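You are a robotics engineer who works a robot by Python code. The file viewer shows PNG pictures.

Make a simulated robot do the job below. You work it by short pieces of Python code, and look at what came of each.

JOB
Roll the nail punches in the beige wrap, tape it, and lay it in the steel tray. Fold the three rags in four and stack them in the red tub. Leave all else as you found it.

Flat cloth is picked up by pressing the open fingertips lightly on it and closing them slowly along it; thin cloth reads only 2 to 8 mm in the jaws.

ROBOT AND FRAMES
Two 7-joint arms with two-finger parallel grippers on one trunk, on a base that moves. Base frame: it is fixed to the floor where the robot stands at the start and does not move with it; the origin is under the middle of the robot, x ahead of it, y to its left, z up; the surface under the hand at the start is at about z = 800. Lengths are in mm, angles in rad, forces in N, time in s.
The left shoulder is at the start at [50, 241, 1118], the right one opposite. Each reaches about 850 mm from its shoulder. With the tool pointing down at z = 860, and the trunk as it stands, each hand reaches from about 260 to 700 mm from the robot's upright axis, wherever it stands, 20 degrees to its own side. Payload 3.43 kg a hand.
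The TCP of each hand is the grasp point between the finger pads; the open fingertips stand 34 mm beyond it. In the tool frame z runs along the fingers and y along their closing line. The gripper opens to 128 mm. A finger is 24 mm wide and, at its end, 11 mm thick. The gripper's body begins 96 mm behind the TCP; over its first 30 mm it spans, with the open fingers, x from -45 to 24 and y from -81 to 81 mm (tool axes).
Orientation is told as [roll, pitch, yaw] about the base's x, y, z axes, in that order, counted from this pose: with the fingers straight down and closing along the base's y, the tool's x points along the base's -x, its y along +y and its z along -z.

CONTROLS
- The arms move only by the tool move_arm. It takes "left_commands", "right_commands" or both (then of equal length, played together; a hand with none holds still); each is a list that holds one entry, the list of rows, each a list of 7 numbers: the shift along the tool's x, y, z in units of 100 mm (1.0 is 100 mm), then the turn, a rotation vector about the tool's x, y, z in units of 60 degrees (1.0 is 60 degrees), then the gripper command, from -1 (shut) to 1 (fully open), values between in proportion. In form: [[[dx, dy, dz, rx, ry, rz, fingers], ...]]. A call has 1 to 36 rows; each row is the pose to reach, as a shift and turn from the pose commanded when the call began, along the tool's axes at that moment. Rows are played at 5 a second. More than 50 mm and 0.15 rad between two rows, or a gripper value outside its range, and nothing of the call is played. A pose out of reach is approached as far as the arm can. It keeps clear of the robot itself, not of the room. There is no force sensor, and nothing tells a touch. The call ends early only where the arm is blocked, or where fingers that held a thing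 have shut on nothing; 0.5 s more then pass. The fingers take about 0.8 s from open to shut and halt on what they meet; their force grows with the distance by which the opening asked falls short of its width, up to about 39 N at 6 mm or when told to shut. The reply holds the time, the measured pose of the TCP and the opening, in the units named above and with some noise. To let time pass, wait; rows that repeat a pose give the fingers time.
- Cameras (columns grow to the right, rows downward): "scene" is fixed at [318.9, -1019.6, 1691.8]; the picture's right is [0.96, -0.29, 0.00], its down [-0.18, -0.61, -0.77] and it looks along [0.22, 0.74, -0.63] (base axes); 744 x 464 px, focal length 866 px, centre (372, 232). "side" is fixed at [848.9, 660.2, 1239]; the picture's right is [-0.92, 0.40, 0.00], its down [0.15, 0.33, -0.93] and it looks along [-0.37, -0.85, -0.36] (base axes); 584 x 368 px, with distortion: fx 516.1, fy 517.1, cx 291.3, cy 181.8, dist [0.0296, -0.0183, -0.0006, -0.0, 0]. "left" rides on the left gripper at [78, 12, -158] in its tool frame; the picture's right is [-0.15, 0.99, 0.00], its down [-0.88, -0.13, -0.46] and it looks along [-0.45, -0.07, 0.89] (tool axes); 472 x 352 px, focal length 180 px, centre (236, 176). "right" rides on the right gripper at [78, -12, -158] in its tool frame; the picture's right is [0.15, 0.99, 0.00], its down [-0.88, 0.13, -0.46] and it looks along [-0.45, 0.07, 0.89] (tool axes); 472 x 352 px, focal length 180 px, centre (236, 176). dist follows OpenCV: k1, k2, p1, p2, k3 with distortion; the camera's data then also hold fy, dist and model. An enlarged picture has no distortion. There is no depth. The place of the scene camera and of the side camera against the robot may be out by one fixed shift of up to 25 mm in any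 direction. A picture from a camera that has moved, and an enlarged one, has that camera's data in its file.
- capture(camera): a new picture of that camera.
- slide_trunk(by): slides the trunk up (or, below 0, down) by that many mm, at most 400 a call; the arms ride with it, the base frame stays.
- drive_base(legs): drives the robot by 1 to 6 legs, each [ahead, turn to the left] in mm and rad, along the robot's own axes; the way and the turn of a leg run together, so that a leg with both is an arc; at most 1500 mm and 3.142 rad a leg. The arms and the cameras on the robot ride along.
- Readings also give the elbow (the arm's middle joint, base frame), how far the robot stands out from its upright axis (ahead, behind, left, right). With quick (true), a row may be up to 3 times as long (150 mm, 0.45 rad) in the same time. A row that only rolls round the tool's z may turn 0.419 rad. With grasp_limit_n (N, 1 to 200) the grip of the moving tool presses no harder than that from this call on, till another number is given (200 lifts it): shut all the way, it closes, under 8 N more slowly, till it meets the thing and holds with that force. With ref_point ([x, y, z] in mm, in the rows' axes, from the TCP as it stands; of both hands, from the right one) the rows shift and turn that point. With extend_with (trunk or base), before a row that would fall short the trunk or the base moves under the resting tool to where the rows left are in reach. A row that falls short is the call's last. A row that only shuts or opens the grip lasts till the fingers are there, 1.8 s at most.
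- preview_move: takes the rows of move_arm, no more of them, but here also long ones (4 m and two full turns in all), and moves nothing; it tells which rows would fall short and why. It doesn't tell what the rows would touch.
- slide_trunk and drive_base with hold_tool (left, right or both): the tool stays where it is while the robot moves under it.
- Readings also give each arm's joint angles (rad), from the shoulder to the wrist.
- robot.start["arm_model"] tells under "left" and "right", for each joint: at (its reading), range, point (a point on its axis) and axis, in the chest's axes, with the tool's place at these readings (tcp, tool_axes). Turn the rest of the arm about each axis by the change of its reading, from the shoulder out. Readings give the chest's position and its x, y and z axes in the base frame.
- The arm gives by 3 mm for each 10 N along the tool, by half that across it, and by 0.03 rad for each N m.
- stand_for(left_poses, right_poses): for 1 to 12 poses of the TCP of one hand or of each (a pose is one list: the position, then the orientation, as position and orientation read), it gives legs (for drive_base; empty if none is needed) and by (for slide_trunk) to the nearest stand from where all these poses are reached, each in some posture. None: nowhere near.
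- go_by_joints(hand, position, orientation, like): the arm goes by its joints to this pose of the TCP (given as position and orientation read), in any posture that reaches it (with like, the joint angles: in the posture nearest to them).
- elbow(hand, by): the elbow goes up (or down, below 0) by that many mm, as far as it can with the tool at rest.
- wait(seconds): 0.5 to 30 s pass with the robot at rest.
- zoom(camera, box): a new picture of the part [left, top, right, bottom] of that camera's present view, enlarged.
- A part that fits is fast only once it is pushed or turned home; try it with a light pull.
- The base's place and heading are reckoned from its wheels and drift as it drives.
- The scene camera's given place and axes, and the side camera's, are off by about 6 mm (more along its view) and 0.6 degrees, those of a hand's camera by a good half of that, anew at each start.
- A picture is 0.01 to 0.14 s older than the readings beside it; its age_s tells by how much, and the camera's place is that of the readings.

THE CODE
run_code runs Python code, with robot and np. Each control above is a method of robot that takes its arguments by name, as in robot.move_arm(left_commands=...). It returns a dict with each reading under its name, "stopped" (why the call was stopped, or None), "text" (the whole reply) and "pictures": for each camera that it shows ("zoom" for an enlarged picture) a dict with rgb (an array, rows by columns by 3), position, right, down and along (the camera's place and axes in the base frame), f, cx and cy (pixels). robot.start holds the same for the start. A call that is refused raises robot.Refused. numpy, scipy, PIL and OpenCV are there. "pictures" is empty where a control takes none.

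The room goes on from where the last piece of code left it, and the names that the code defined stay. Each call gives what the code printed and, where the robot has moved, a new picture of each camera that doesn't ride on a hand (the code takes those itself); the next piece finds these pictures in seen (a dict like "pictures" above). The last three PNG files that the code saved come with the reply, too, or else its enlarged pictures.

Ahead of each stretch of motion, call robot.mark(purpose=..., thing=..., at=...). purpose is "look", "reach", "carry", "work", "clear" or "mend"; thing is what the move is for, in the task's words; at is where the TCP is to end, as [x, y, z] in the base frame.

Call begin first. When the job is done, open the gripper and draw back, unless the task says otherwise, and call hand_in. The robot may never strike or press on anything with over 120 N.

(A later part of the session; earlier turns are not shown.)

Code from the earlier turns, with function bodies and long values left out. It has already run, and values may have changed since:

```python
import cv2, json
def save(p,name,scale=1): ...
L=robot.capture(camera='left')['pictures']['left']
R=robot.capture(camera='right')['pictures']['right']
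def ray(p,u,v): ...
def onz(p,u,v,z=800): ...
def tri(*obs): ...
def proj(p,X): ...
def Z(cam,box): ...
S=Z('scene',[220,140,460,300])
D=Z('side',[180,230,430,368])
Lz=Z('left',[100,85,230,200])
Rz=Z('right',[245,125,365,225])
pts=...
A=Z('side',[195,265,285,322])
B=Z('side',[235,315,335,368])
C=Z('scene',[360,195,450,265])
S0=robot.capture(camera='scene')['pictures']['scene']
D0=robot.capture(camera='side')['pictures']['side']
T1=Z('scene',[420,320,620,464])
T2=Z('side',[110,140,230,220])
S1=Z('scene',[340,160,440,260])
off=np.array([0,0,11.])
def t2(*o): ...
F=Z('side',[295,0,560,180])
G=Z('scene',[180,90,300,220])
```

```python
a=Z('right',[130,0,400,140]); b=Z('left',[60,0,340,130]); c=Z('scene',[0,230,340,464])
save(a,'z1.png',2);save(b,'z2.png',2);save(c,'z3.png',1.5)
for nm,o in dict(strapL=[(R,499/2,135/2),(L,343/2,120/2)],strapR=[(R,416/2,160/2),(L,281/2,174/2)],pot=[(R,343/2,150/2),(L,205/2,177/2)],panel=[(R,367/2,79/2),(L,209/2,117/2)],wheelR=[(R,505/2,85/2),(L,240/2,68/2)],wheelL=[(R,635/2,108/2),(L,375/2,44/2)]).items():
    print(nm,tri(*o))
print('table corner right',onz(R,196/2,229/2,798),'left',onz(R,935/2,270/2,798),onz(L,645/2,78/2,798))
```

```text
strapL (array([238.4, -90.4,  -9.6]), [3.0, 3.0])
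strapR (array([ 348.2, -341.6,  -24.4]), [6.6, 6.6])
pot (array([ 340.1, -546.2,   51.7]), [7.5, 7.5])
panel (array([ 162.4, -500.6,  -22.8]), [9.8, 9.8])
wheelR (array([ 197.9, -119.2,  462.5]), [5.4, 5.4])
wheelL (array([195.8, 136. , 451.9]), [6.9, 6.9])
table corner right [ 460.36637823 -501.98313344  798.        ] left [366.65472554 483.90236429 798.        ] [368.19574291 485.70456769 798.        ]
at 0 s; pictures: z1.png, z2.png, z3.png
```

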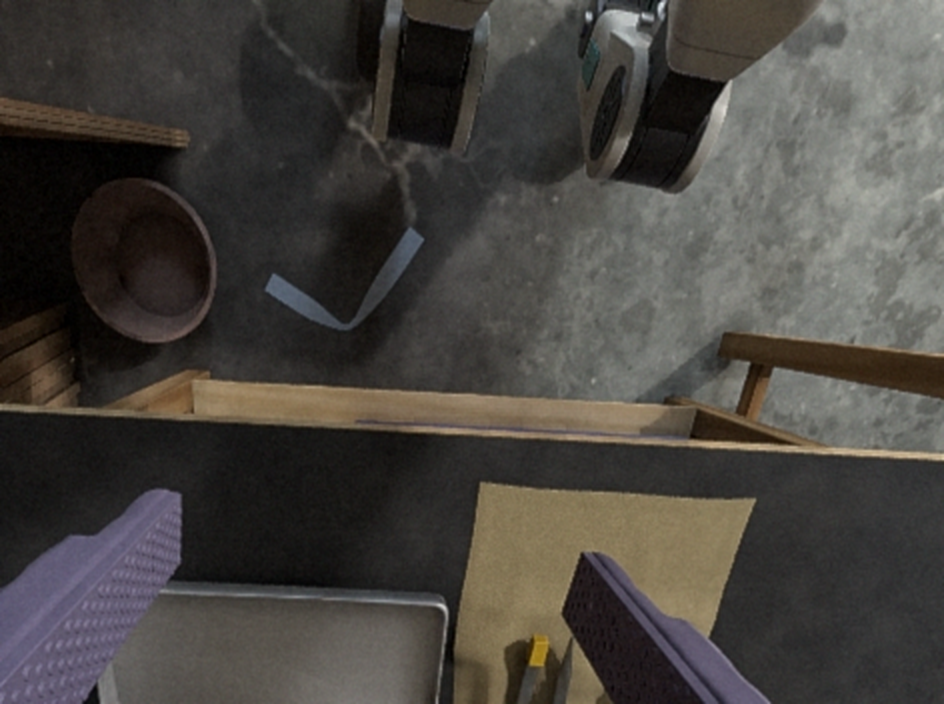

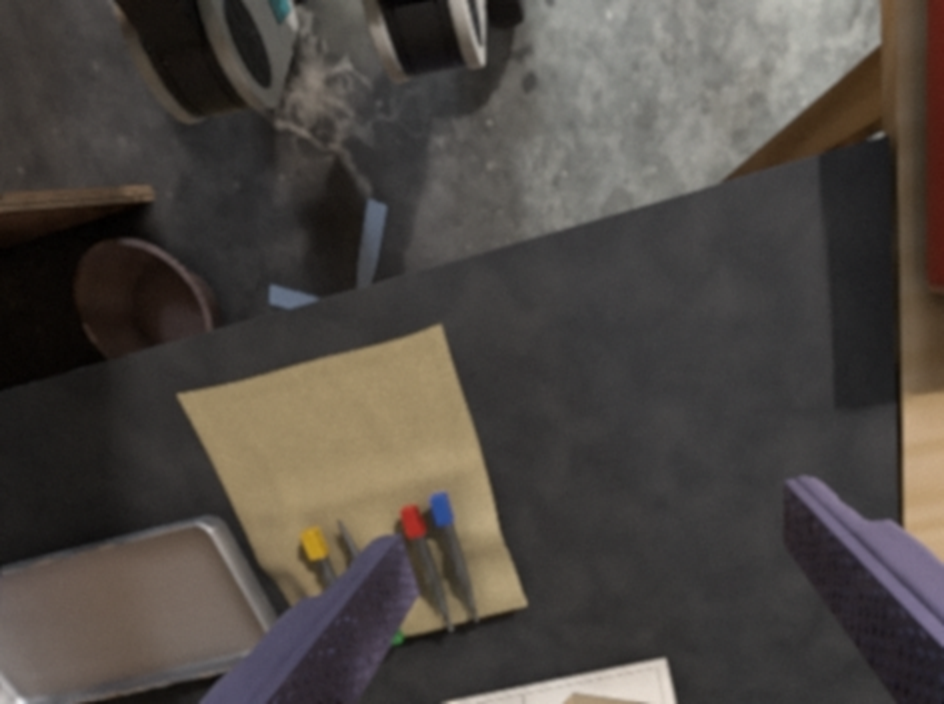

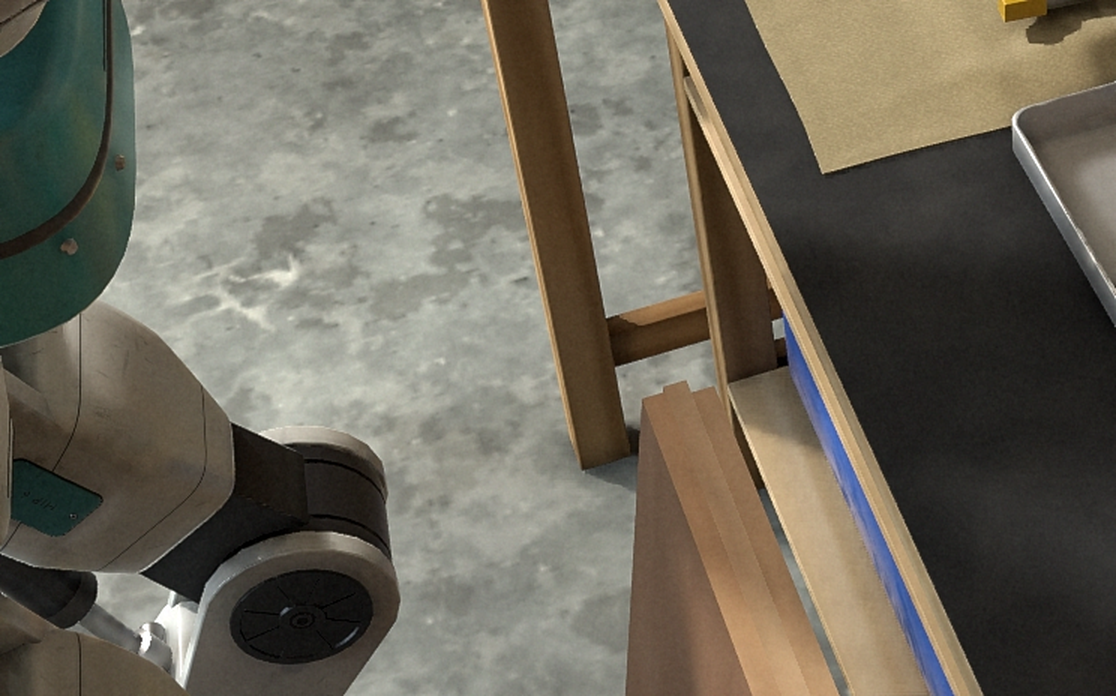

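```python
from scipy.spatial.transform import Rotation as Rot, Slerp
from scipy.optimize import least_squares
from scipy.interpolate import PchipInterpolator
R0=np.diag([-1.,1,-1])
def rpy2R(o): return Rot.from_euler('xyz',o).as_matrix()@R0
def R2rpy(Rm): return Rot.from_matrix(Rm@R0).as_euler('xyz')
def rot(ax,deg):
    ax=np.array({'x':[1,0,0],'y':[0,1,0],'z':[0,0,1]}[ax] if isinstance(ax,str) else ax,float)
    return Rot.from_rotvec(ax/np.linalg.norm(ax)*np.radians(deg)).as_matrix()
AM=robot.start['arm_model']
def fk(h,q,pts=False):
    m=AM[h];Rm=np.eye(3);t=np.zeros(3);P=[]
    for i in range(7):
        p=np.array(m['point'][i]);a=np.array(m['axis'][i]);a=a/np.linalg.norm(a)
        P.append(Rm@p+t)
        Ri=Rot.from_rotvec(a*(q[i]-m['at'][i])).as_matrix()
        t=Rm@(p-Ri@p)+t;Rm=Rm@Ri
    out=(Rm@np.array(m['tcp'])+t,Rm@np.array(m['tool_axes']).T)
    return out+(P,) if pts else out
def ik(h,p,Rm,q0,w=2.0,margin=0.05):
    rg=np.array(AM[h]['range']);lo=rg[:,0]+margin;hi=rg[:,1]-margin
    q0=np.clip(q0,lo+1e-4,hi-1e-4)
    def f(q):
        a,b=fk(h,q);return np.r_[a-p,200*Rot.from_matrix(b@Rm.T).as_rotvec(),w*(q-q0)]
    s=least_squares(f,q0,bounds=(lo,hi));r=f(s.x)
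    return s.x,np.linalg.norm(r[:3]),np.linalg.norm(r[3:6])/200
ST=dict(robot.start)
def tochest(p,Rm,cp=None,hd=None):
    cp=np.array(ST['chest position'] if cp is None else cp,float)
    C=np.array(ST['chest axes']).T if hd is None else rot('z',hd)
    return C.T@(np.array(p)-cp),C.T@Rm
def tryik(h,p,Rm,cp,hd,q0=None):
    a,b=tochest(p,Rm,cp,hd);q0=np.array(ST[h+'_joint angles'] if q0 is None else q0)
    q,e,eo=ik(h,a,b,q0);P=fk(h,q,True)[2]
    return q.round(2),round(e,1),round(eo,3),(P[3]+[0,0,cp[2]]).round(0)
for cz in (1118,1200):
  cp=[100,5,cz]
  print('chest',cp)
  for h,p,Rm,nm in [('left',[619,141,850],rot('z',2)@R0,'blue'),('left',[633,27,850],rot('z',3)@R0,'yellow'),('right',[633,27,850],rot('z',3)@R0,'yellow'),
     ('left',[510,62,835],rot('z',95)@R0,'place'),('right',[510,62,835],rot('z',-85)@R0,'place'),('left',[510,62,835],rot('z',-85)@R0,'place-'),('right',[510,62,835],rot('z',95)@R0,'place+'),
     ('left',[540,62,830],rot('y',45)@rot('z',95)@R0,'tilt back45'),('right',[540,62,830],rot('y',45)@rot('z',-85)@R0,'tilt back45'),
     ('left',[460,140,835],rot('z',95)@R0,'pinch'),('right',[470,-20,835],rot('z',-85)@R0,'pinch'),
     ('left',[680,160,850],rot('z',95)@R0,'far'),('right',[690,0,850],rot('z',-85)@R0,'far')]:
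    print(h,nm,*tryik(h,p,Rm,cp,5))
```

```text
chest [100, 5, 1118]
left blue [ 1.88  0.24 -2.18  1.34 -1.12  1.15 -2.28] 0.0 0.0 [ 344.  299. 1200.]
left yellow [ 1.81 -0.09 -2.14  1.02 -1.03  1.22 -2.23] 0.0 0.0 [ 351.  197. 1179.]
right yellow [ 1.78  0.09 -2.05  1.17 -1.18  1.25 -2.14] 0.0 0.0 [ 355. -251. 1174.]
left place [ 2.23 -0.12 -2.52  1.72 -0.69  0.69 -0.51] 0.0 0.001 [ 303.  192. 1292.]
right place [ 2.16 -0.17 -2.42  1.62 -0.75  0.78 -0.42] 0.0 0.0 [ 310. -175. 1274.]
left place- [ 1.86  0.21 -2.04  1.89 -1.57  1.11 -2.95] 16.1 0.18 [ 347.  287. 1198.]
right place+ [ 1.78  0.12 -1.95  1.78 -1.57  1.19 -2.95] 15.5 0.172 [ 355. -259. 1177.]
left tilt back45 [ 1.49 -0.31 -2.52  0.3  -0.38  1.96 -1.06] 4.6 0.028 [ 340.  136. 1078.]
right tilt back45 [ 1.43 -0.34 -2.3   0.18 -0.49  1.96 -1.05] 5.4 0.03 [ 333. -124. 1063.]
left pinch [ 2.26  0.17 -2.52  2.05 -1.06  0.67 -0.3 ] 0.1 0.001 [ 298.  283. 1301.]
right pinch [ 2.3  -0.03 -2.52  1.98 -0.85  0.59 -0.35] 0.0 0.001 [ 292. -220. 1312.]
left far [ 1.86  0.07 -2.38  0.96 -0.82  1.16 -0.97] 0.0 0.0 [ 351.  251. 1193.]
right far [ 1.77  0.02 -2.19  0.88 -1.    1.26 -0.87] 0.0 0.0 [ 356. -231. 1168.]
chest [100, 5, 1200]
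left blue [ 1.72  0.2  -2.23  1.27 -1.2   1.03 -2.27] 0.0 0.0 [ 355.  287. 1233.]
left yellow [ 1.64 -0.13 -2.2   0.93 -1.1   1.12 -2.24] 0.0 0.0 [ 355.  185. 1209.]
right yellow [ 1.63  0.05 -2.1   1.1  -1.26  1.13 -2.14] 0.0 0.0 [ 361. -239. 1207.]
left place [ 1.97 -0.11 -2.52  1.65 -1.    0.65 -0.31] 0.1 0.001 [ 339.  196. 1304.]
right place [ 1.96 -0.24 -2.52  1.54 -0.86  0.66 -0.35] 0.0 0.0 [ 332. -156. 1300.]
left place- [ 1.86  0.04 -2.34  1.8  -1.57  0.78 -2.95] 11.7 0.144 [ 351.  239. 1276.]
right place+ [ 1.78 -0.02 -2.23  1.7  -1.57  0.89 -2.95] 12.1 0.147 [ 356. -220. 1252.]
left tilt back45 [ 1.27 -0.32 -2.14  0.13 -0.86  1.89 -1.1 ] 13.4 0.074 [ 323.  127. 1105.]
right tilt back45 [ 1.26 -0.33 -1.96  0.13 -0.92  1.83 -1.09] 14.4 0.081 [ 321. -124. 1105.]
left pinch [ 1.66  0.46 -2.11  1.96 -1.69  1.08 -0.06] 0.1 0.001 [ 335.  364. 1215.]
right pinch [ 1.62  0.33 -2.05  1.9  -1.68  1.11  0.01] 0.0 0.0 [ 349. -326. 1205.]
left far [ 1.68  0.05 -2.39  0.87 -0.89  1.07 -0.98] 0.0 0.0 [ 360.  242. 1220.]
right far [ 1.6  -0.02 -2.21  0.78 -1.07  1.16 -0.89] 0.0 0.0 [ 360. -219. 1197.]
at 0 s; pictures: none, as the robot has not moved
```

```python
HS=('left','right')
CMD={}; GAP={'left':128.,'right':128.}
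def upd(r):
    for k,v in r.items():
        if k not in('pictures',): ST[k]=v
def meas(h): return np.array(ST[h+'_position'],float),rpy2R(ST[h+'_orientation'])
def sync(hs=HS):
    for h in hs: CMD[h]=meas(h)
def show(r=None):
    if r is not None and r.get('stopped'): print('STOPPED:',r['stopped'])
    for h in HS:
        p,Rm=meas(h)
        print(h,p,np.degrees(ST[h+'_orientation']).round(1),'gap',ST[h+'_finger_gap'],'err',(p-CMD[h][0]).round(1),np.degrees(Rot.from_matrix(Rm@CMD[h][1].T).as_rotvec()).round(1),'q',np.round(ST[h+'_joint angles'],2))
    print('t',ST['t'],'base',ST['robot x, y, heading'],'chest',ST['chest position'])
def sample(h,wps,T,ts):
    P=[CMD[h][0]];Rs=[CMD[h][1]];G=[GAP[h]]
    for w in wps:
        w=tuple(w)+(None,)*(3-len(w))
        P.append(P[-1] if w[0] is None else np.array(w[0],float));Rs.append(Rs[-1] if w[1] is None else w[1]);G.append(G[-1] if w[2] is None else w[2])
    P=np.array(P)
    ps=PchipInterpolator(T,P)(ts) if len(T)>2 else P[0]+np.outer(ts/T[-1],P[1]-P[0])
    rs=Slerp(T,Rot.from_matrix(np.array(Rs)))(np.clip(ts,0,T[-1])).as_matrix()
    return list(zip(ps,rs,np.interp(ts,T,G)))
def plan(left=None,right=None,v=40,w=0.135,n=None):
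    W={h:x for h,x in (('left',left),('right',right)) if x is not None}
    K=len(next(iter(W.values())));d=np.zeros(K)
    vs=np.broadcast_to(v,K)
    for h,wps in W.items():
        p,Rm=CMD[h]
        for i,x in enumerate(wps):
            x=tuple(x)+(None,)*(3-len(x))
            p2=p if x[0] is None else np.array(x[0],float);R2=Rm if x[1] is None else x[1]
            d[i]=max(d[i],np.linalg.norm(p2-p)/vs[i],Rot.from_matrix(R2@Rm.T).magnitude()/w);p,Rm=p2,R2
    d=np.maximum(np.ceil(d-0.05),1)
    if n is not None: d=np.maximum(d,n)
    for it in range(60):
        T=np.r_[0,np.cumsum(d)];ts=np.arange(1,T[-1]+1);out={h:sample(h,W[h],T,ts) for h in W};bad=None
        for h in W:
            p,Rm=CMD[h]
            for k,(p2,R2,g) in enumerate(out[h]):
                if np.linalg.norm(p2-p)>49 or Rot.from_matrix(R2@Rm.T).magnitude()>0.148: bad=k
                p,Rm=p2,R2
        if bad is None: return out
        d[np.searchsorted(T,bad+1)-1]+=1
    raise Exception('plan')
def torows(h,seq):
    p0,Rm0=CMD[h]
    return [[*map(float,Rm0.T@(p-p0)/100),*map(float,Rot.from_matrix(Rm0.T@Rm).as_rotvec()/np.radians(60)),float(np.clip(g/64-1,-1,1))] for p,Rm,g in seq]
def prev(out):
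    N=len(next(iter(out.values())));idx=np.unique(np.linspace(0,N-1,min(N,36)).round().astype(int))
    r=robot.preview_move(**{h+'_commands':[torows(h,[s[i] for i in idx])] for h,s in out.items()});print(N,'rows:',r['text'][:900]);return r
def play(out,quiet=False,**kw):
    N=len(next(iter(out.values())));nc=int(np.ceil(N/36));cuts=np.linspace(0,N,nc+1).round().astype(int)
    for a,b in zip(cuts[:-1],cuts[1:]):
        r=robot.move_arm(**{h+'_commands':[torows(h,s[a:b])] for h,s in out.items()},**kw);upd(r)
        for h,s in out.items(): CMD[h]=(s[b-1][0].copy(),s[b-1][1].copy());GAP[h]=float(s[b-1][2])
        far=[h for h in out if np.linalg.norm(meas(h)[0]-CMD[h][0])>8]
        if r.get('stopped') or far:
            show(r);print(r['text'][:1200]);sync(list(out));raise Exception('stopped or short')
    if not quiet: show(r)
    return r
def go(left=None,right=None,v=40,w=0.135,n=None,quiet=False,**kw): return play(plan(left,right,v,w,n),quiet,**kw)
def mark(p,t,at): robot.mark(purpose=p,thing=t,at=[float(x) for x in at])
def cap(c): return robot.capture(camera=c)['pictures'][c]
def yawR(d): return rot('z',d)@R0
mark('reach','nail punches',[619,141,900])
r=robot.drive_base(legs=[[130,float(np.radians(5.3))]]);upd(r);sync();show(r);print(r['text'])
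```

```text
STOPPED: stopped in leg 1: the robot was blocked (the scanner: something stands in an arm's way); the commanded pose is now the measured one
left [ 591.4  312.2 1135.6] [0.  0.1 4.4] gap 128.2 err [0. 0. 0.] [0. 0. 0.] q [ 2.37  0.58 -2.12  1.21 -0.95  1.76 -2.64]
right [ 531.4 -110.2 1126.7] [0.  0.  4.4] gap 128.2 err [0. 0. 0.] [0. 0. 0.] q [ 2.36  0.56 -1.85  1.62 -0.91  1.71 -2.13]
t 6.0 base [105.3, 7.0, 0.075] chest [106.1, 3.9, 1118.0]
t: 6.0
left_position: [591.4, 312.2, 1135.6]
left_orientation: [0.0, 0.002, 0.077]
left_finger_gap: 128.2
left_joint angles: [2.374, 0.581, -2.121, 1.213, -0.948, 1.759, -2.637]
left_elbow: [319.0, 419.0, 1304.0]
right_position: [531.4, -110.2, 1126.7]
right_orientation: [0.0, 0.0, 0.077]
right_finger_gap: 128.2
right_joint angles: [2.363, 0.557, -1.85, 1.62, -0.906, 1.71, -2.128]
right_elbow: [381.0, -365.0, 1309.0]
trunk travel left (down, up): [-289.0, 112.0]
robot x, y, heading: [105.3, 7.0, 0.075]
stands out: [550.0, 280.0, 470.0, 460.0]
chest position: [106.1, 3.9, 1118.0]
chest axes: [[0.997, 0.0768, 0.0003], [-0.0768, 0.997, 0.0001], [-0.0003, -0.0001, 1.0]]
stopped in leg 1: the robot was blocked (the scanner: something stands in an arm's way); the commanded pose is now the measured one
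at 6 s; pictures: scene, side
```

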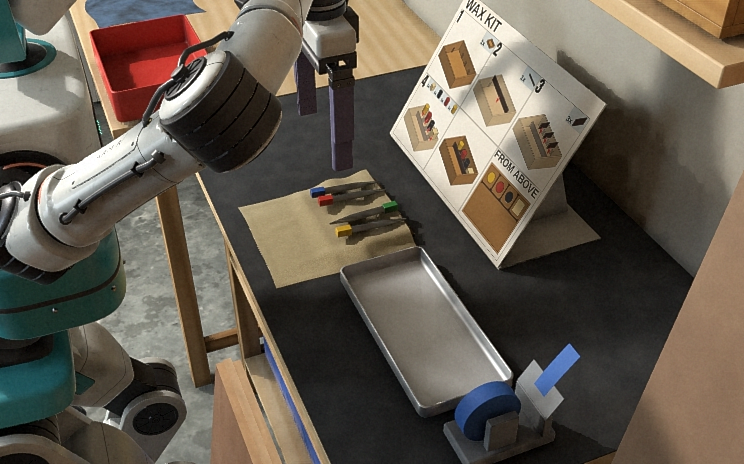

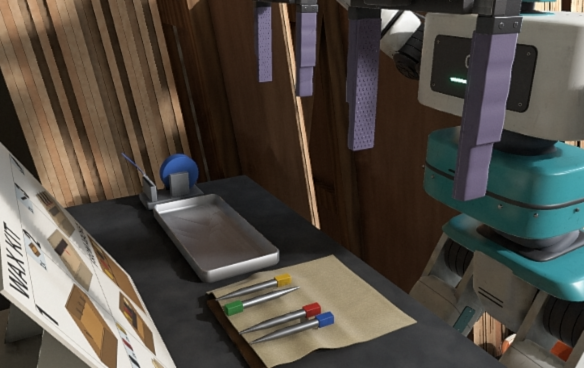

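```python
o,d=ray(S0,228,360)
for s in range(500,1300,100):
    X=o+s*d;print(s,X.round(0),proj(D0,X).round(0))
L=cap('left');R=cap('right')
im=np.hstack([L['rgb'],R['rgb']]);save(im,'z1.png',1.6)
F=Z('side',[240,0,540,210]); save(F,'z2.png',2)
G=Z('scene',[280,70,380,180]); save(G,'z3.png',1.5)
```

```text
500 [ 337. -678. 1327.] [264. -57.]
600 [ 340. -610. 1254.] [273. -26.]
700 [ 344. -542. 1181.] [283.   7.]
800 [ 347. -474. 1108.] [293.  42.]
900 [ 351. -405. 1035.] [303.  78.]
1000 [ 355. -337.  962.] [315. 117.]
1100 [ 358. -269.  889.] [327. 158.]
1200 [ 362. -201.  816.] [340. 201.]
at 6 s; pictures: z1.png, z2.png, z3.png
```

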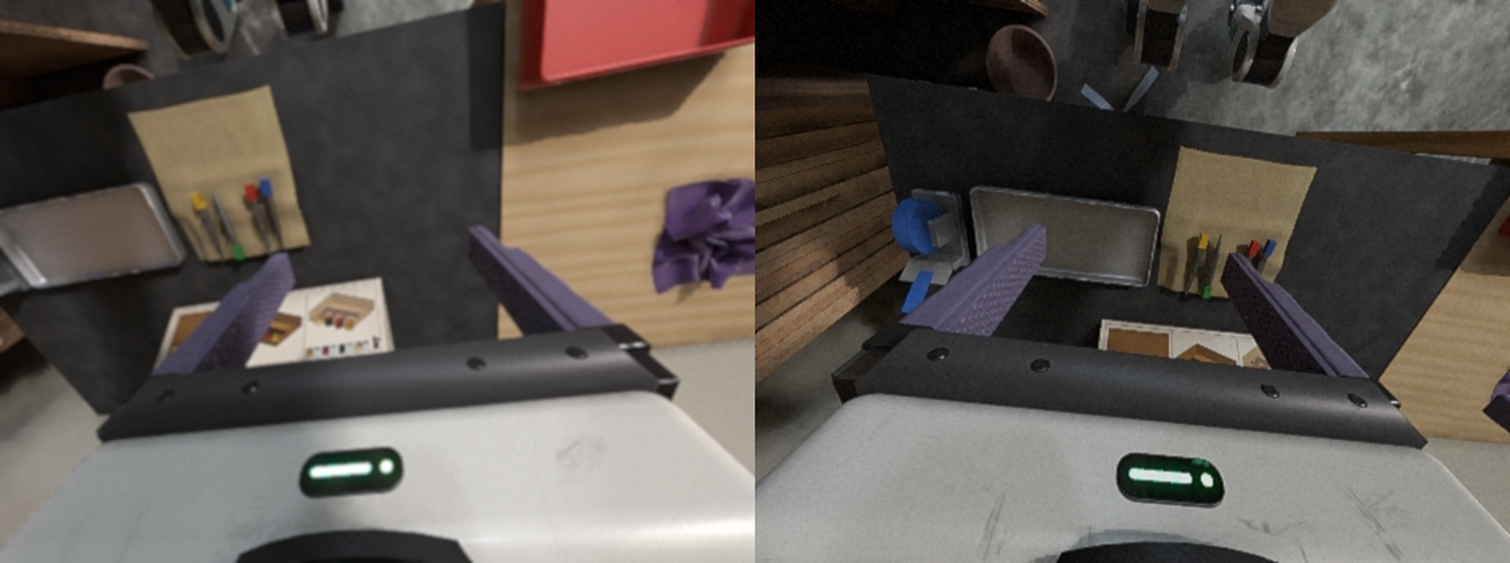

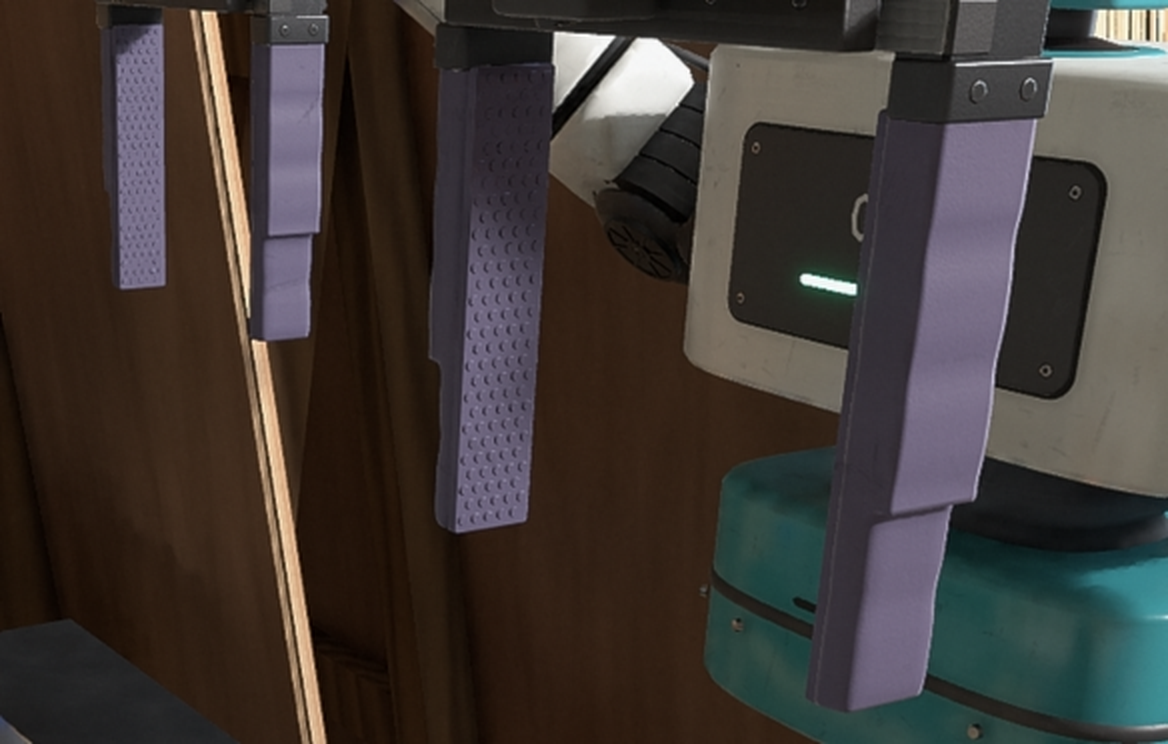

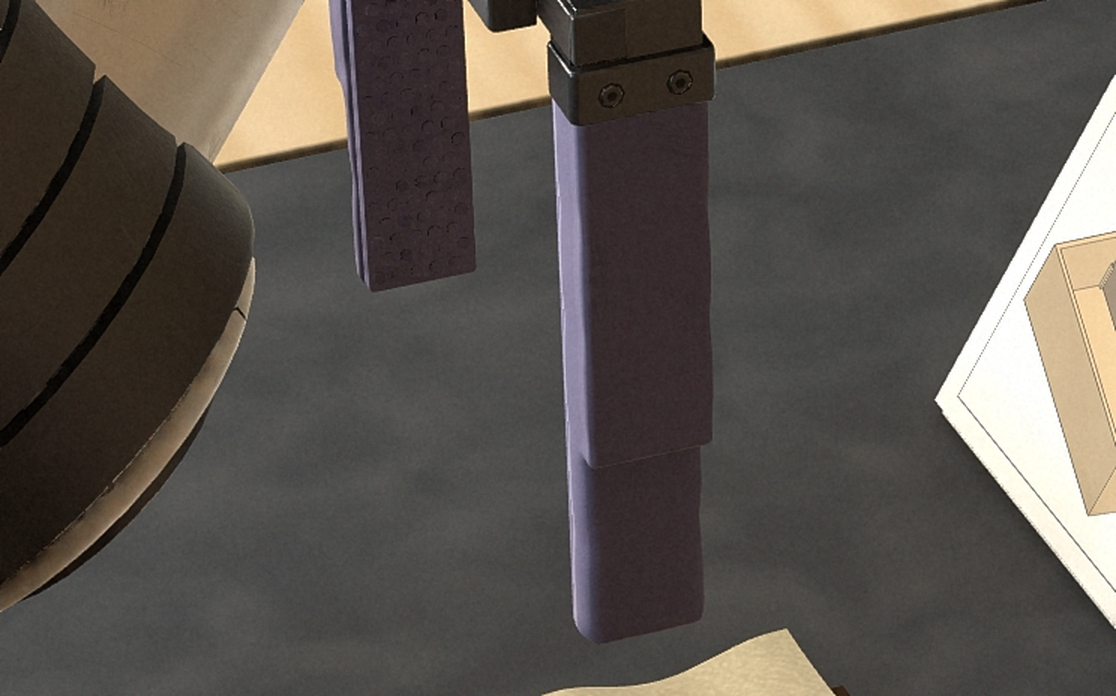

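```python
mark('reach','blue nail punch',[620,139,885])
out=plan(left=[([585,215,985],yawR(3),50),([620,139,885],yawR(1.6),16)])
prev(out);play(out)
F=Z('side',[200,250,350,345]); save(F,'z1.png',2)
G=Z('scene',[300,140,420,230]); save(G,'z2.png',1.5)
H=Z('left',[160,100,320,220]); save(H,'z3.png',2)
```

```text
9 rows: every row is in reach
left [620.1 138.6 884.7] [ 0.  -0.1  1.7] gap 16.2 err [ 0.1 -0.4 -0.3] [ 0.  -0.1  0.1] q [ 1.96  0.27 -2.17  1.39 -1.08  1.2  -2.28]
right [ 531.5 -110.  1126.6] [-0.1  0.   4.4] gap 128.2 err [ 0.1  0.2 -0.1] [-0.1 -0.  -0. ] q [ 2.36  0.56 -1.85  1.62 -0.91  1.71 -2.13]
t 8.3 base [105.3, 7.0, 0.075] chest [106.3, 4.0, 1118.0]
at 8 s; pictures: scene, side, z1.png, z2.png, z3.png
```

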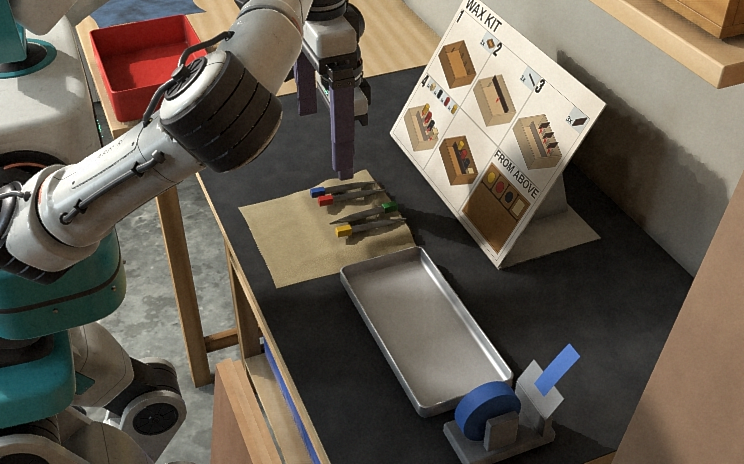

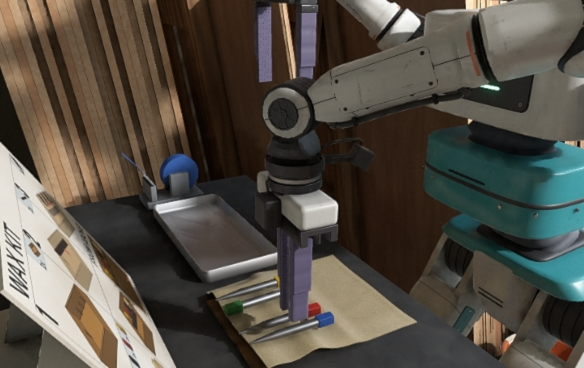

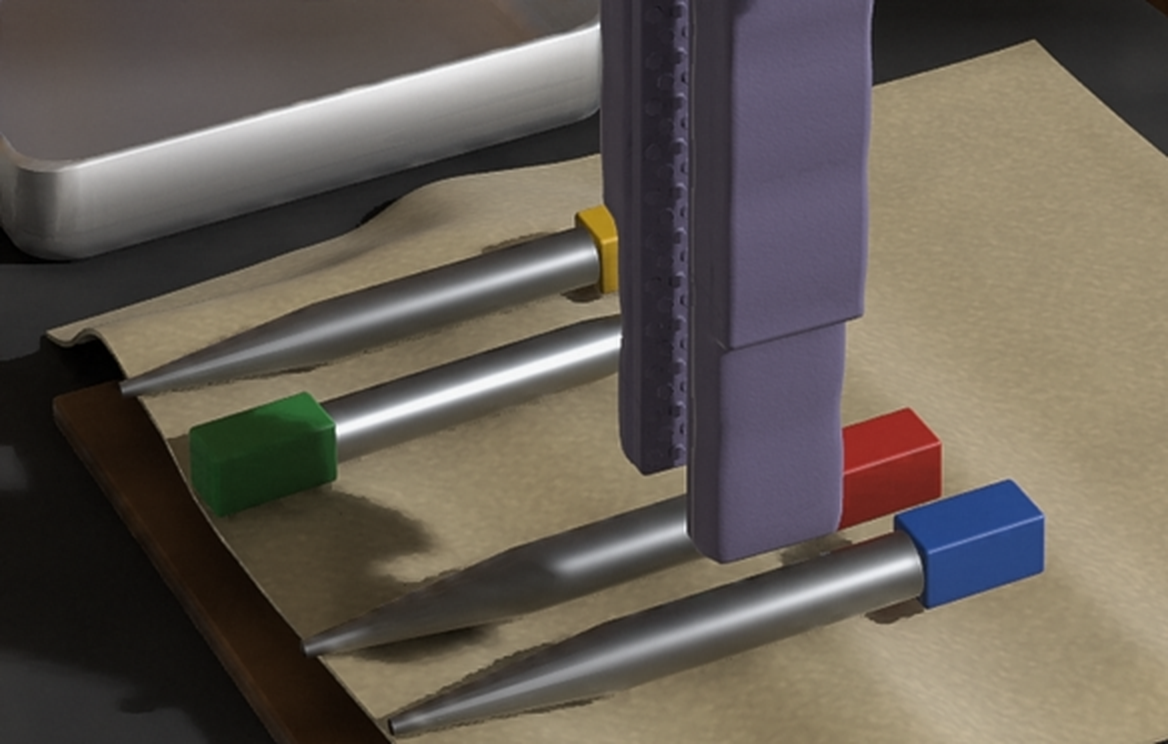

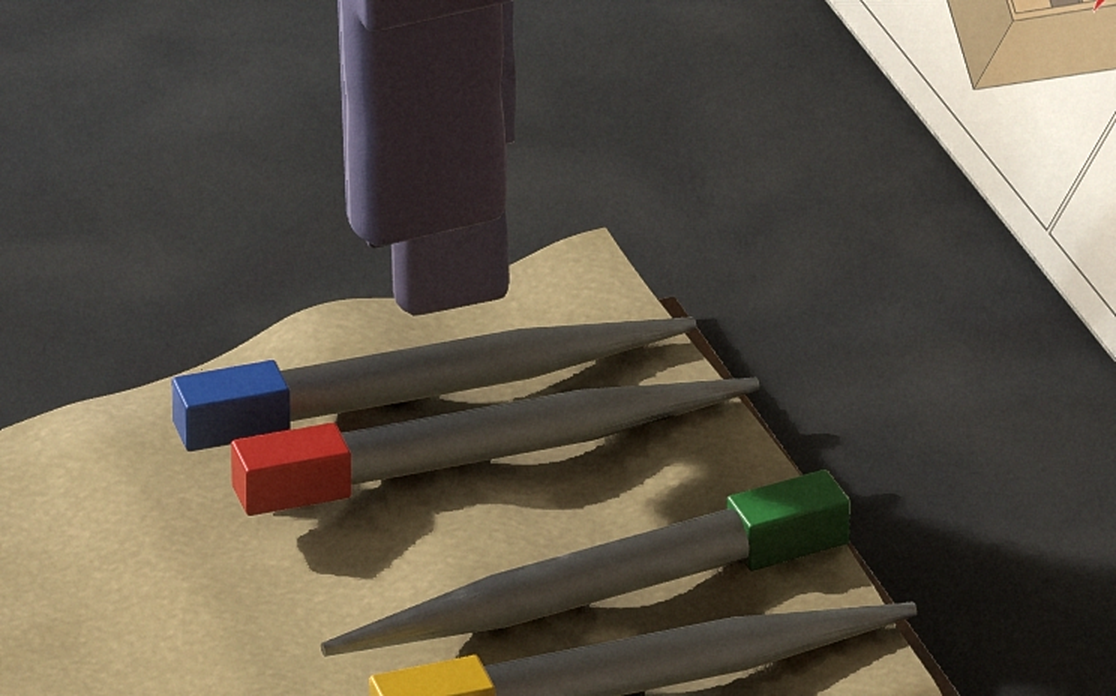

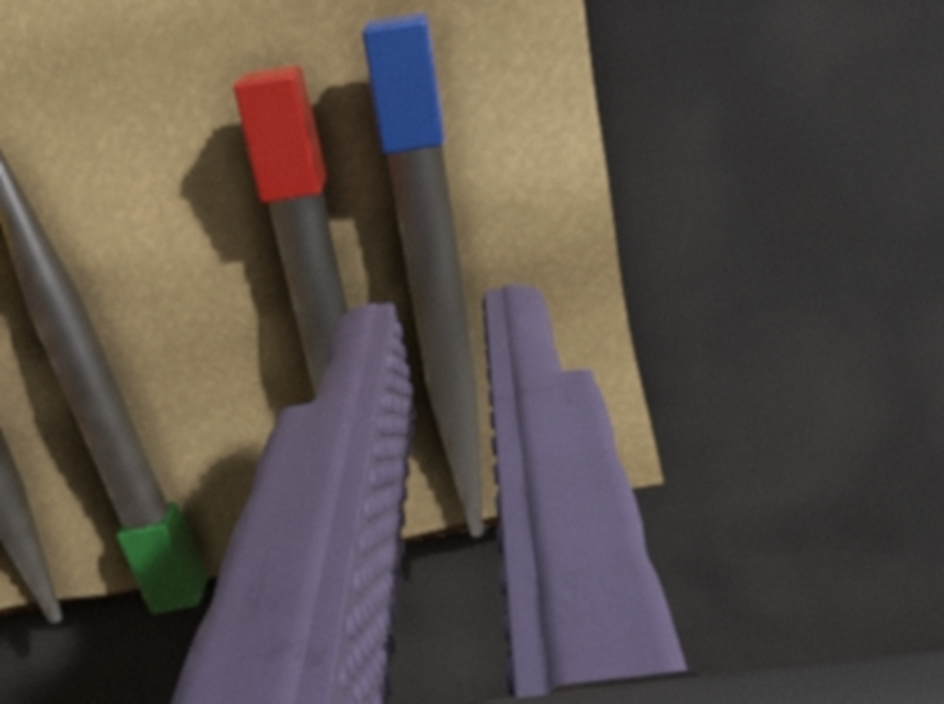

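```python
def tp(h,x,y,z=34):
    p,Rm=meas(h);return p+Rm@np.array([x,y,z])
g=ST['left_finger_gap']/2
for nm,P,s,X,uv in [('H -y in',H,2,tp('left',12,-g),(397,303)),('H +y in',H,2,tp('left',12,g),(484,291)),('H -y out',H,2,tp('left',12,-g-11),(343,310)),('H +y out',H,2,tp('left',12,g+11),(544,284)),
  ('F +y out far',F,2,tp('left',-12,g+11),(720,566)),('F +y out near',F,2,tp('left',12,g+11),(843,533)),('F -y in far',F,2,tp('left',-12,-g),(641,476)),
  ('G -y out near',G,1.5,tp('left',12,-g-11),(408,318)),('G -y out far',G,1.5,tp('left',-12,-g-11),(510,296))]:
    print(nm,X.round(1),(proj(P,X)*s).round(0),uv)
print(tri((F,720/2,566/2),(G,510/1.5,296/1.5)))
# same corners from hand camera
for nm,uv,z in [('blue head near',(397,26),828),('blue neck',(413,149),828),('bluetip',(478,535),819.5),('red head',(268,80),828),('red neck',(290,197),828),('green tip',(0,150),820),('green neck',(142,529),828),('green end',(175,608),828),('ytip',(55,621),819.5)]:
    print(nm,onz(H,uv[0]/2,uv[1]/2,z).round(1))
```

```text
H -y in [608.4 130.1 850.7] [396. 307.] (397, 303)
H +y in [607.9 146.3 850.7] [479. 295.] (484, 291)
H -y out [608.7 119.2 850.7] [340. 315.] (343, 310)
H +y out [607.6 157.3 850.7] [537. 287.] (544, 284)
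F +y out far [631.6 158.1 850.7] [693. 492.] (720, 566)
F +y out near [607.6 157.3 850.7] [825. 455.] (843, 533)
F -y in far [632.4 130.9 850.7] [624. 404.] (641, 476)
G -y out near [608.7 119.2 850.7] [417. 279.] (408, 318)
G -y out far [632.7 119.9 850.7] [523. 259.] (510, 296)
(array([628.9, 144.8, 825.5]), [7.4, 7.4])
blue head near [560.5 136.1 828. ]
blue neck [583.7 136.1 828. ]
bluetip [680.9 139.3 819.5]
red head [567.3 109.8 828. ]
red neck [590.3 109.8 828. ]
green tip [575.5  50.4 820. ]
green neck [664.5  60.  828. ]
green end [688.   62.5 828. ]
ytip [694.2  27.1 819.5]
at 8 s; pictures: none, as the robot has not moved
```

```python
OBS={'side':[(F,tp('left',-12,g+11),(720/2,566/2)),(F,tp('left',12,g+11),(843/2,533/2)),(F,tp('left',-12,-g),(641/2,476/2))],
     'scene':[(G,tp('left',12,-g-11),(408/1.5,318/1.5)),(G,tp('left',-12,-g-11),(510/1.5,296/1.5))]}
def shifted(P,s):
    Q=dict(P);Q['position']=np.array(P['position'])+s;return Q
def f(x):
    r=[]
    for i,c in enumerate(('side','scene')):
        s=x[:3]+x[3+3*i:6+3*i]
        for P,X,uv in OBS[c]:
            r+=list((proj(shifted(P,s),X)-uv)*np.linalg.norm(X-P['position'])/P['f']/0.3)
    # shared points keep both views consistent
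    for a,b in [((F,391/2,726/2),(G,694/1.5,322/1.5)),((F,306/2,648/2),(G,758/1.5,383/1.5)),((F,124/2,387/2),(G,915/1.5,609/1.5))]:
        r+=[tri((shifted(a[0],x[:3]+x[3:6]),*a[1:]),(shifted(b[0],x[:3]+x[6:9]),*b[1:]))[1][0]*0]
    return np.r_[r,x[:3]/20,x[3:]/8]
s=least_squares(f,np.zeros(9));SH={'side':s.x[:3]+s.x[3:6],'scene':s.x[:3]+s.x[6:9]};print(SH,f(s.x).round(1))
_Z=Z
def Z(cam,box):
    P=robot.zoom(camera=cam,box=list(box))['pictures']['zoom']
    return shifted(P,SH[cam]) if cam in SH else P
Fs=shifted(F,SH['side']);Gs=shifted(G,SH['scene'])
for nm,a,b in [('bluetip',(391,726),(694,322)),('redtip',(306,648),(758,383)),('ytip',(124,387),(915,609)),('blue head L',(1043,513),(172,378)),('blue head R',(1010,481),(185,405)),('red head L',(941,440),(232,441)),('red head R',(908,408),(246,469))]:
    print(nm,tri((Fs,a[0]/2,a[1]/2),(Gs,b[0]/1.5,b[1]/1.5)))
Ss=shifted(S,SH['scene']);Ds=shifted(D,SH['side'])
for k,o in pts.items():
    if o[0][0] is S: print(k,tri((Ss,*o[0][1:]),(Ds,*o[1][1:])))
print('yellow head',tri((Ss,359,255),(Ds,260,155)),tri((Ss,365,267),(Ds,252,149)))
print('board bot',tri((shifted(A,SH['side']),155/2,500/2),(shifted(C,SH['scene']),655/1.5,412/1.5)))
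```

```text
{'side': array([ 2.32381944, -3.27391019, 13.16122168]), 'scene': array([ 0.55117114, -7.7949957 , 15.37324162])} [-3.3  0.9  1.4 -2.   1.9  1.1 -1.2 -0.5  1.2  0.5  0.   0.   0.   0.1
 -0.3  0.7  0.1  0.2 -0.  -0.1 -0.3  0.3]
bluetip (array([680.6, 138.6, 820.9]), [0.4, 0.4])
redtip (array([687.3, 113. , 820.6]), [0.0, 0.0])
ytip (array([694.6,  26. , 820.9]), [0.4, 0.4])
blue head L (array([560.8, 140.4, 829.4]), [0.3, 0.3])
blue head R (array([561.4, 129.8, 829.4]), [0.5, 0.5])
red head L (array([567.6, 114.1, 829.6]), [0.1, 0.1])
red head R (array([568.4, 103. , 829.8]), [0.4, 0.4])
near-left (array([439. , 164.1, 798.8]), [0.1, 0.1])
near-right (array([459.1, -54.6, 800.3]), [0.7, 0.7])
far-left (array([673.7, 186. , 816.5]), [0.7, 0.7])
yellowtip (array([694.5,  25.7, 820.7]), [0.4, 0.4])
redtip (array([687.3, 112.6, 820.6]), [0.1, 0.1])
bluetip (array([680.7, 138.5, 820.8]), [0.2, 0.2])
greentip (array([570.2,  48.1, 822.1]), [0.4, 0.4])
yellow head (array([574.3,  25.1, 830.4]), [0.4, 0.4]) (array([575.2,  14.8, 829.5]), [0.1, 0.1])
board bot (array([702.2,   1.5, 800.7]), [0.0, 0.0])
at 8 s; pictures: none, as the robot has not moved
```

```python
WY=5.2; U=rot('z',WY)@[1,0,0]; V=rot('z',WY)@[0,1,0]; N0=np.array([449,54.7,0.])
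def W(u,v,z): return N0+u*U+v*V+[0,0,z]
RL=yawR(90+WY); RR=yawR(WY-90)
PU=dict(blue=([620.8,137.0],1.7),red=([627.6,110.8],1.9),green=([629.6,55.2],6.8),yellow=([634.6,23.0],2.9))
c,yw=PU['blue']
mark('reach','blue nail punch',[*c,851.5])
go(left=[([c[0],c[1]+0.7,868],yawR(yw),16),([c[0],c[1]+0.7,851.5],None,16),(None,None,0)],v=[20,15,20],grasp_limit_n=15)
mark('carry','blue nail punch',W(96,0,839))
out=plan(left=[([c[0]-4,c[1],878],yawR(yw+6),0),(W(96,0,868),RL,0),(W(96,0,839),RL,0)],v=[25,40,15]);prev(out)
if 3<ST['left_finger_gap']<14: play(out)
def look(sb=[250,150,400,270],db=[210,240,420,368]):
    global Gs,Fs
    Gs=Z('scene',sb);Fs=Z('side',db);save(Gs,'z1.png',1.5);save(Fs,'z2.png',2)
look()
```

```text
left [621.  137.9 851.5] [ 0.  -0.2  1.7] gap 12.6 err [0.2 0.2 0. ] [ 0.  -0.2  0. ] q [ 1.9   0.26 -2.19  1.38 -1.12  1.14 -2.26]
right [ 531.7 -110.2 1126.6] [0.  0.  4.4] gap 128.2 err [ 0.3  0.  -0.1] [0. 0. 0.] q [ 2.36  0.56 -1.85  1.62 -0.9   1.71 -2.13]
t 10.2 base [105.3, 7.0, 0.075] chest [106.4, 4.0, 1118.0]
16 rows: every row is in reach
left [545.2  63.1 841.2] [-0.1  0.1 95.2] gap 12.6 err [ 0.6 -0.3  2.2] [-0.1 -0.1  0. ] q [ 2.    0.1  -2.26  1.62 -1.08  0.97 -0.35]
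right [ 531.1 -110.2 1126.9] [ 0.  -0.1  4.4] gap 128.2 err [-0.3  0.   0.2] [ 0.  -0.1 -0. ] q [ 2.36  0.56 -1.85  1.62 -0.91  1.71 -2.13]
t 13.9 base [105.3, 7.0, 0.075] chest [105.8, 3.9, 1118.1]
at 14 s; pictures: scene, side, z1.png, z2.png
```

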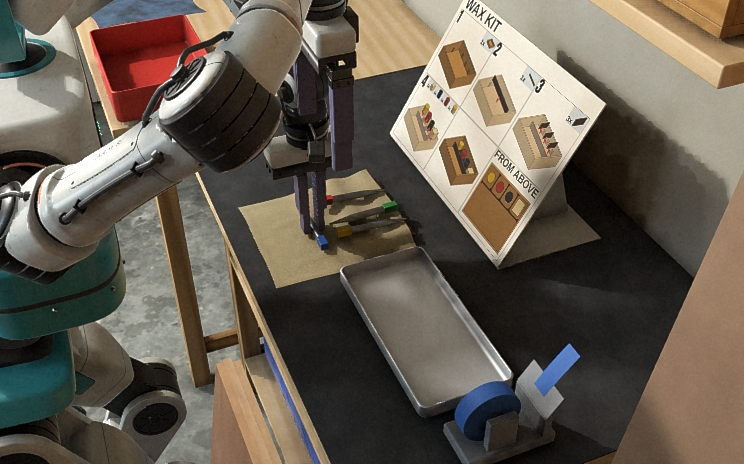

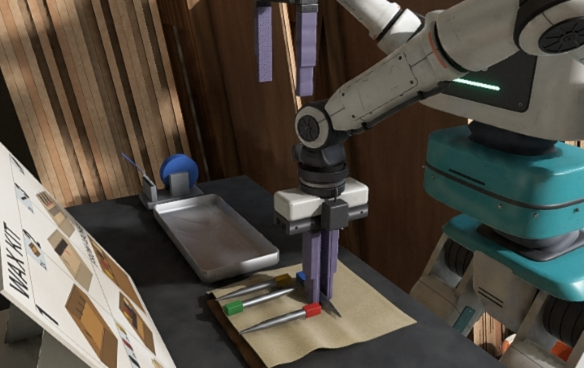

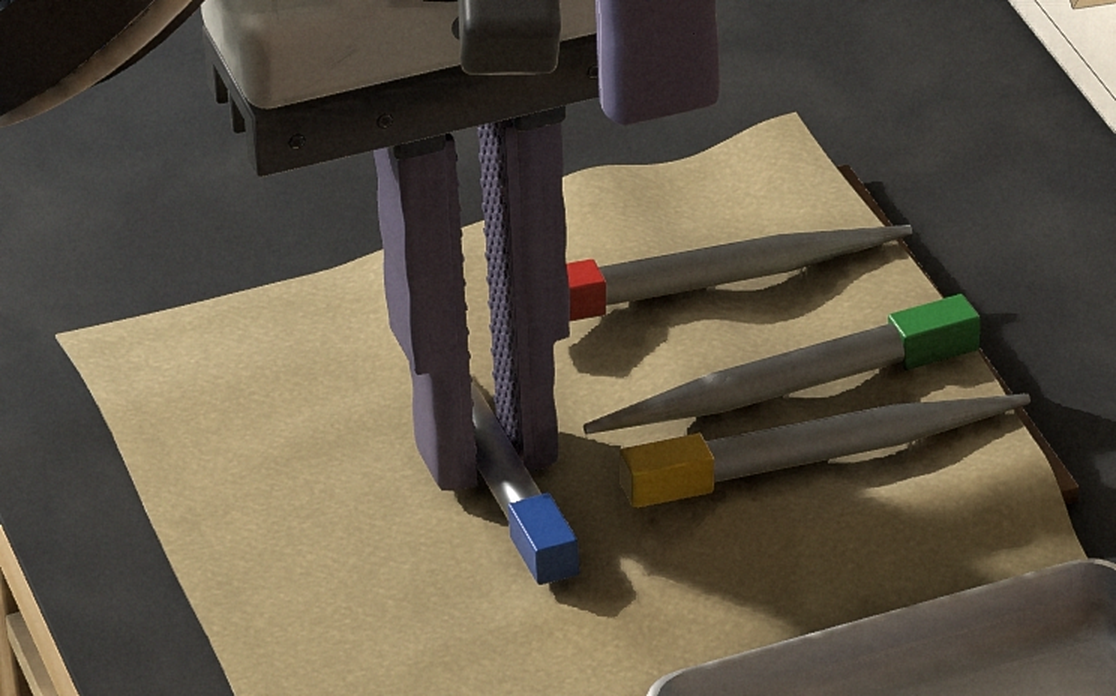

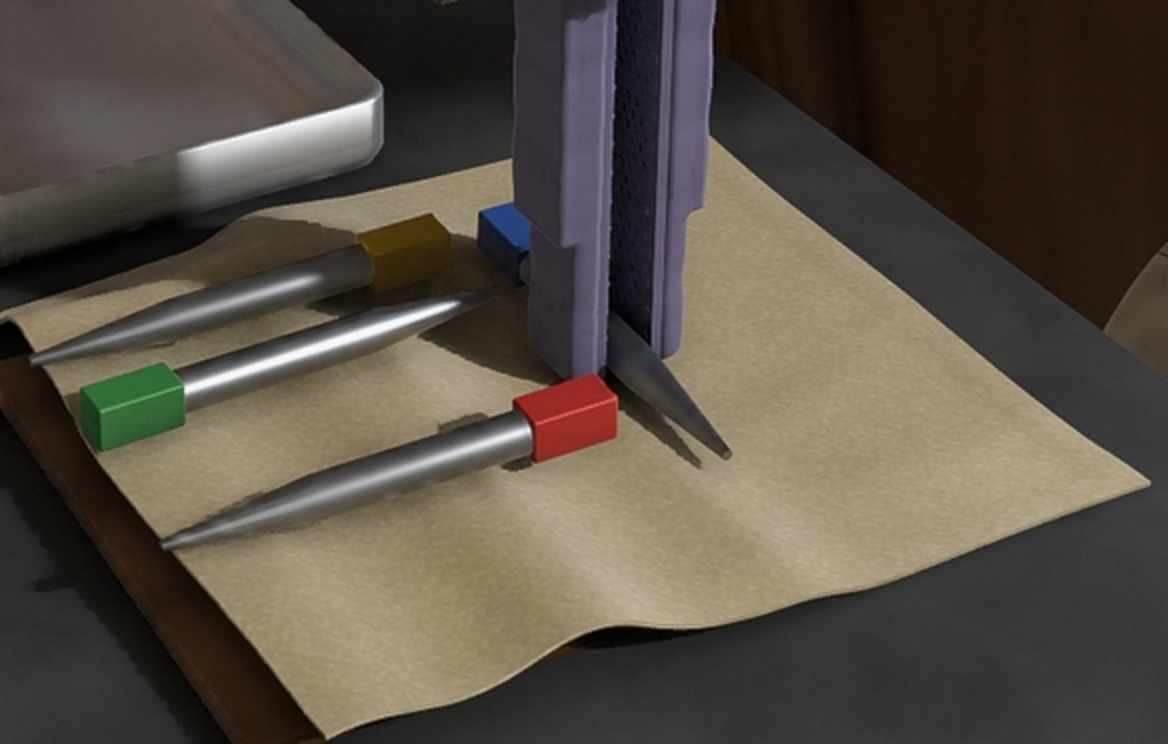

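```python
print(tri((Fs,481/2,213/2),(Gs,578/1.5,540/1.5)))
mark('clear','blue nail punch',W(96,0,870))
go(left=[(W(96,0,841),RL,20),(None,None,20)],n=[2,1],quiet=True)
c,yw=PU['red']
mark('reach','red nail punch',[*c,851.5])
go(left=[(W(96,0,874),RL,20),([c[0],c[1]+0.7,874],yawR(yw),24),([c[0],c[1]+0.7,851.8],None,24),(None,None,0)],v=[25,40,15,20],grasp_limit_n=15)
look()
```

```text
(array([556.6,   4.6, 819.3]), [0.7, 0.7])
left [627.9 112.1 851.9] [-0.1 -0.2  1.7] gap 12.6 err [0.3 0.6 0.1] [-0.1 -0.2 -0.2] q [ 1.8   0.22 -2.05  1.31 -1.23  1.23 -2.22]
right [ 531.7 -110.2 1126.6] [0.  0.  4.4] gap 128.2 err [ 0.3  0.  -0.1] [0. 0. 0.] q [ 2.36  0.56 -1.85  1.62 -0.91  1.71 -2.13]
t 19.6 base [105.3, 7.0, 0.075] chest [106.4, 4.0, 1118.3]
at 20 s; pictures: scene, side, z1.png, z2.png
```

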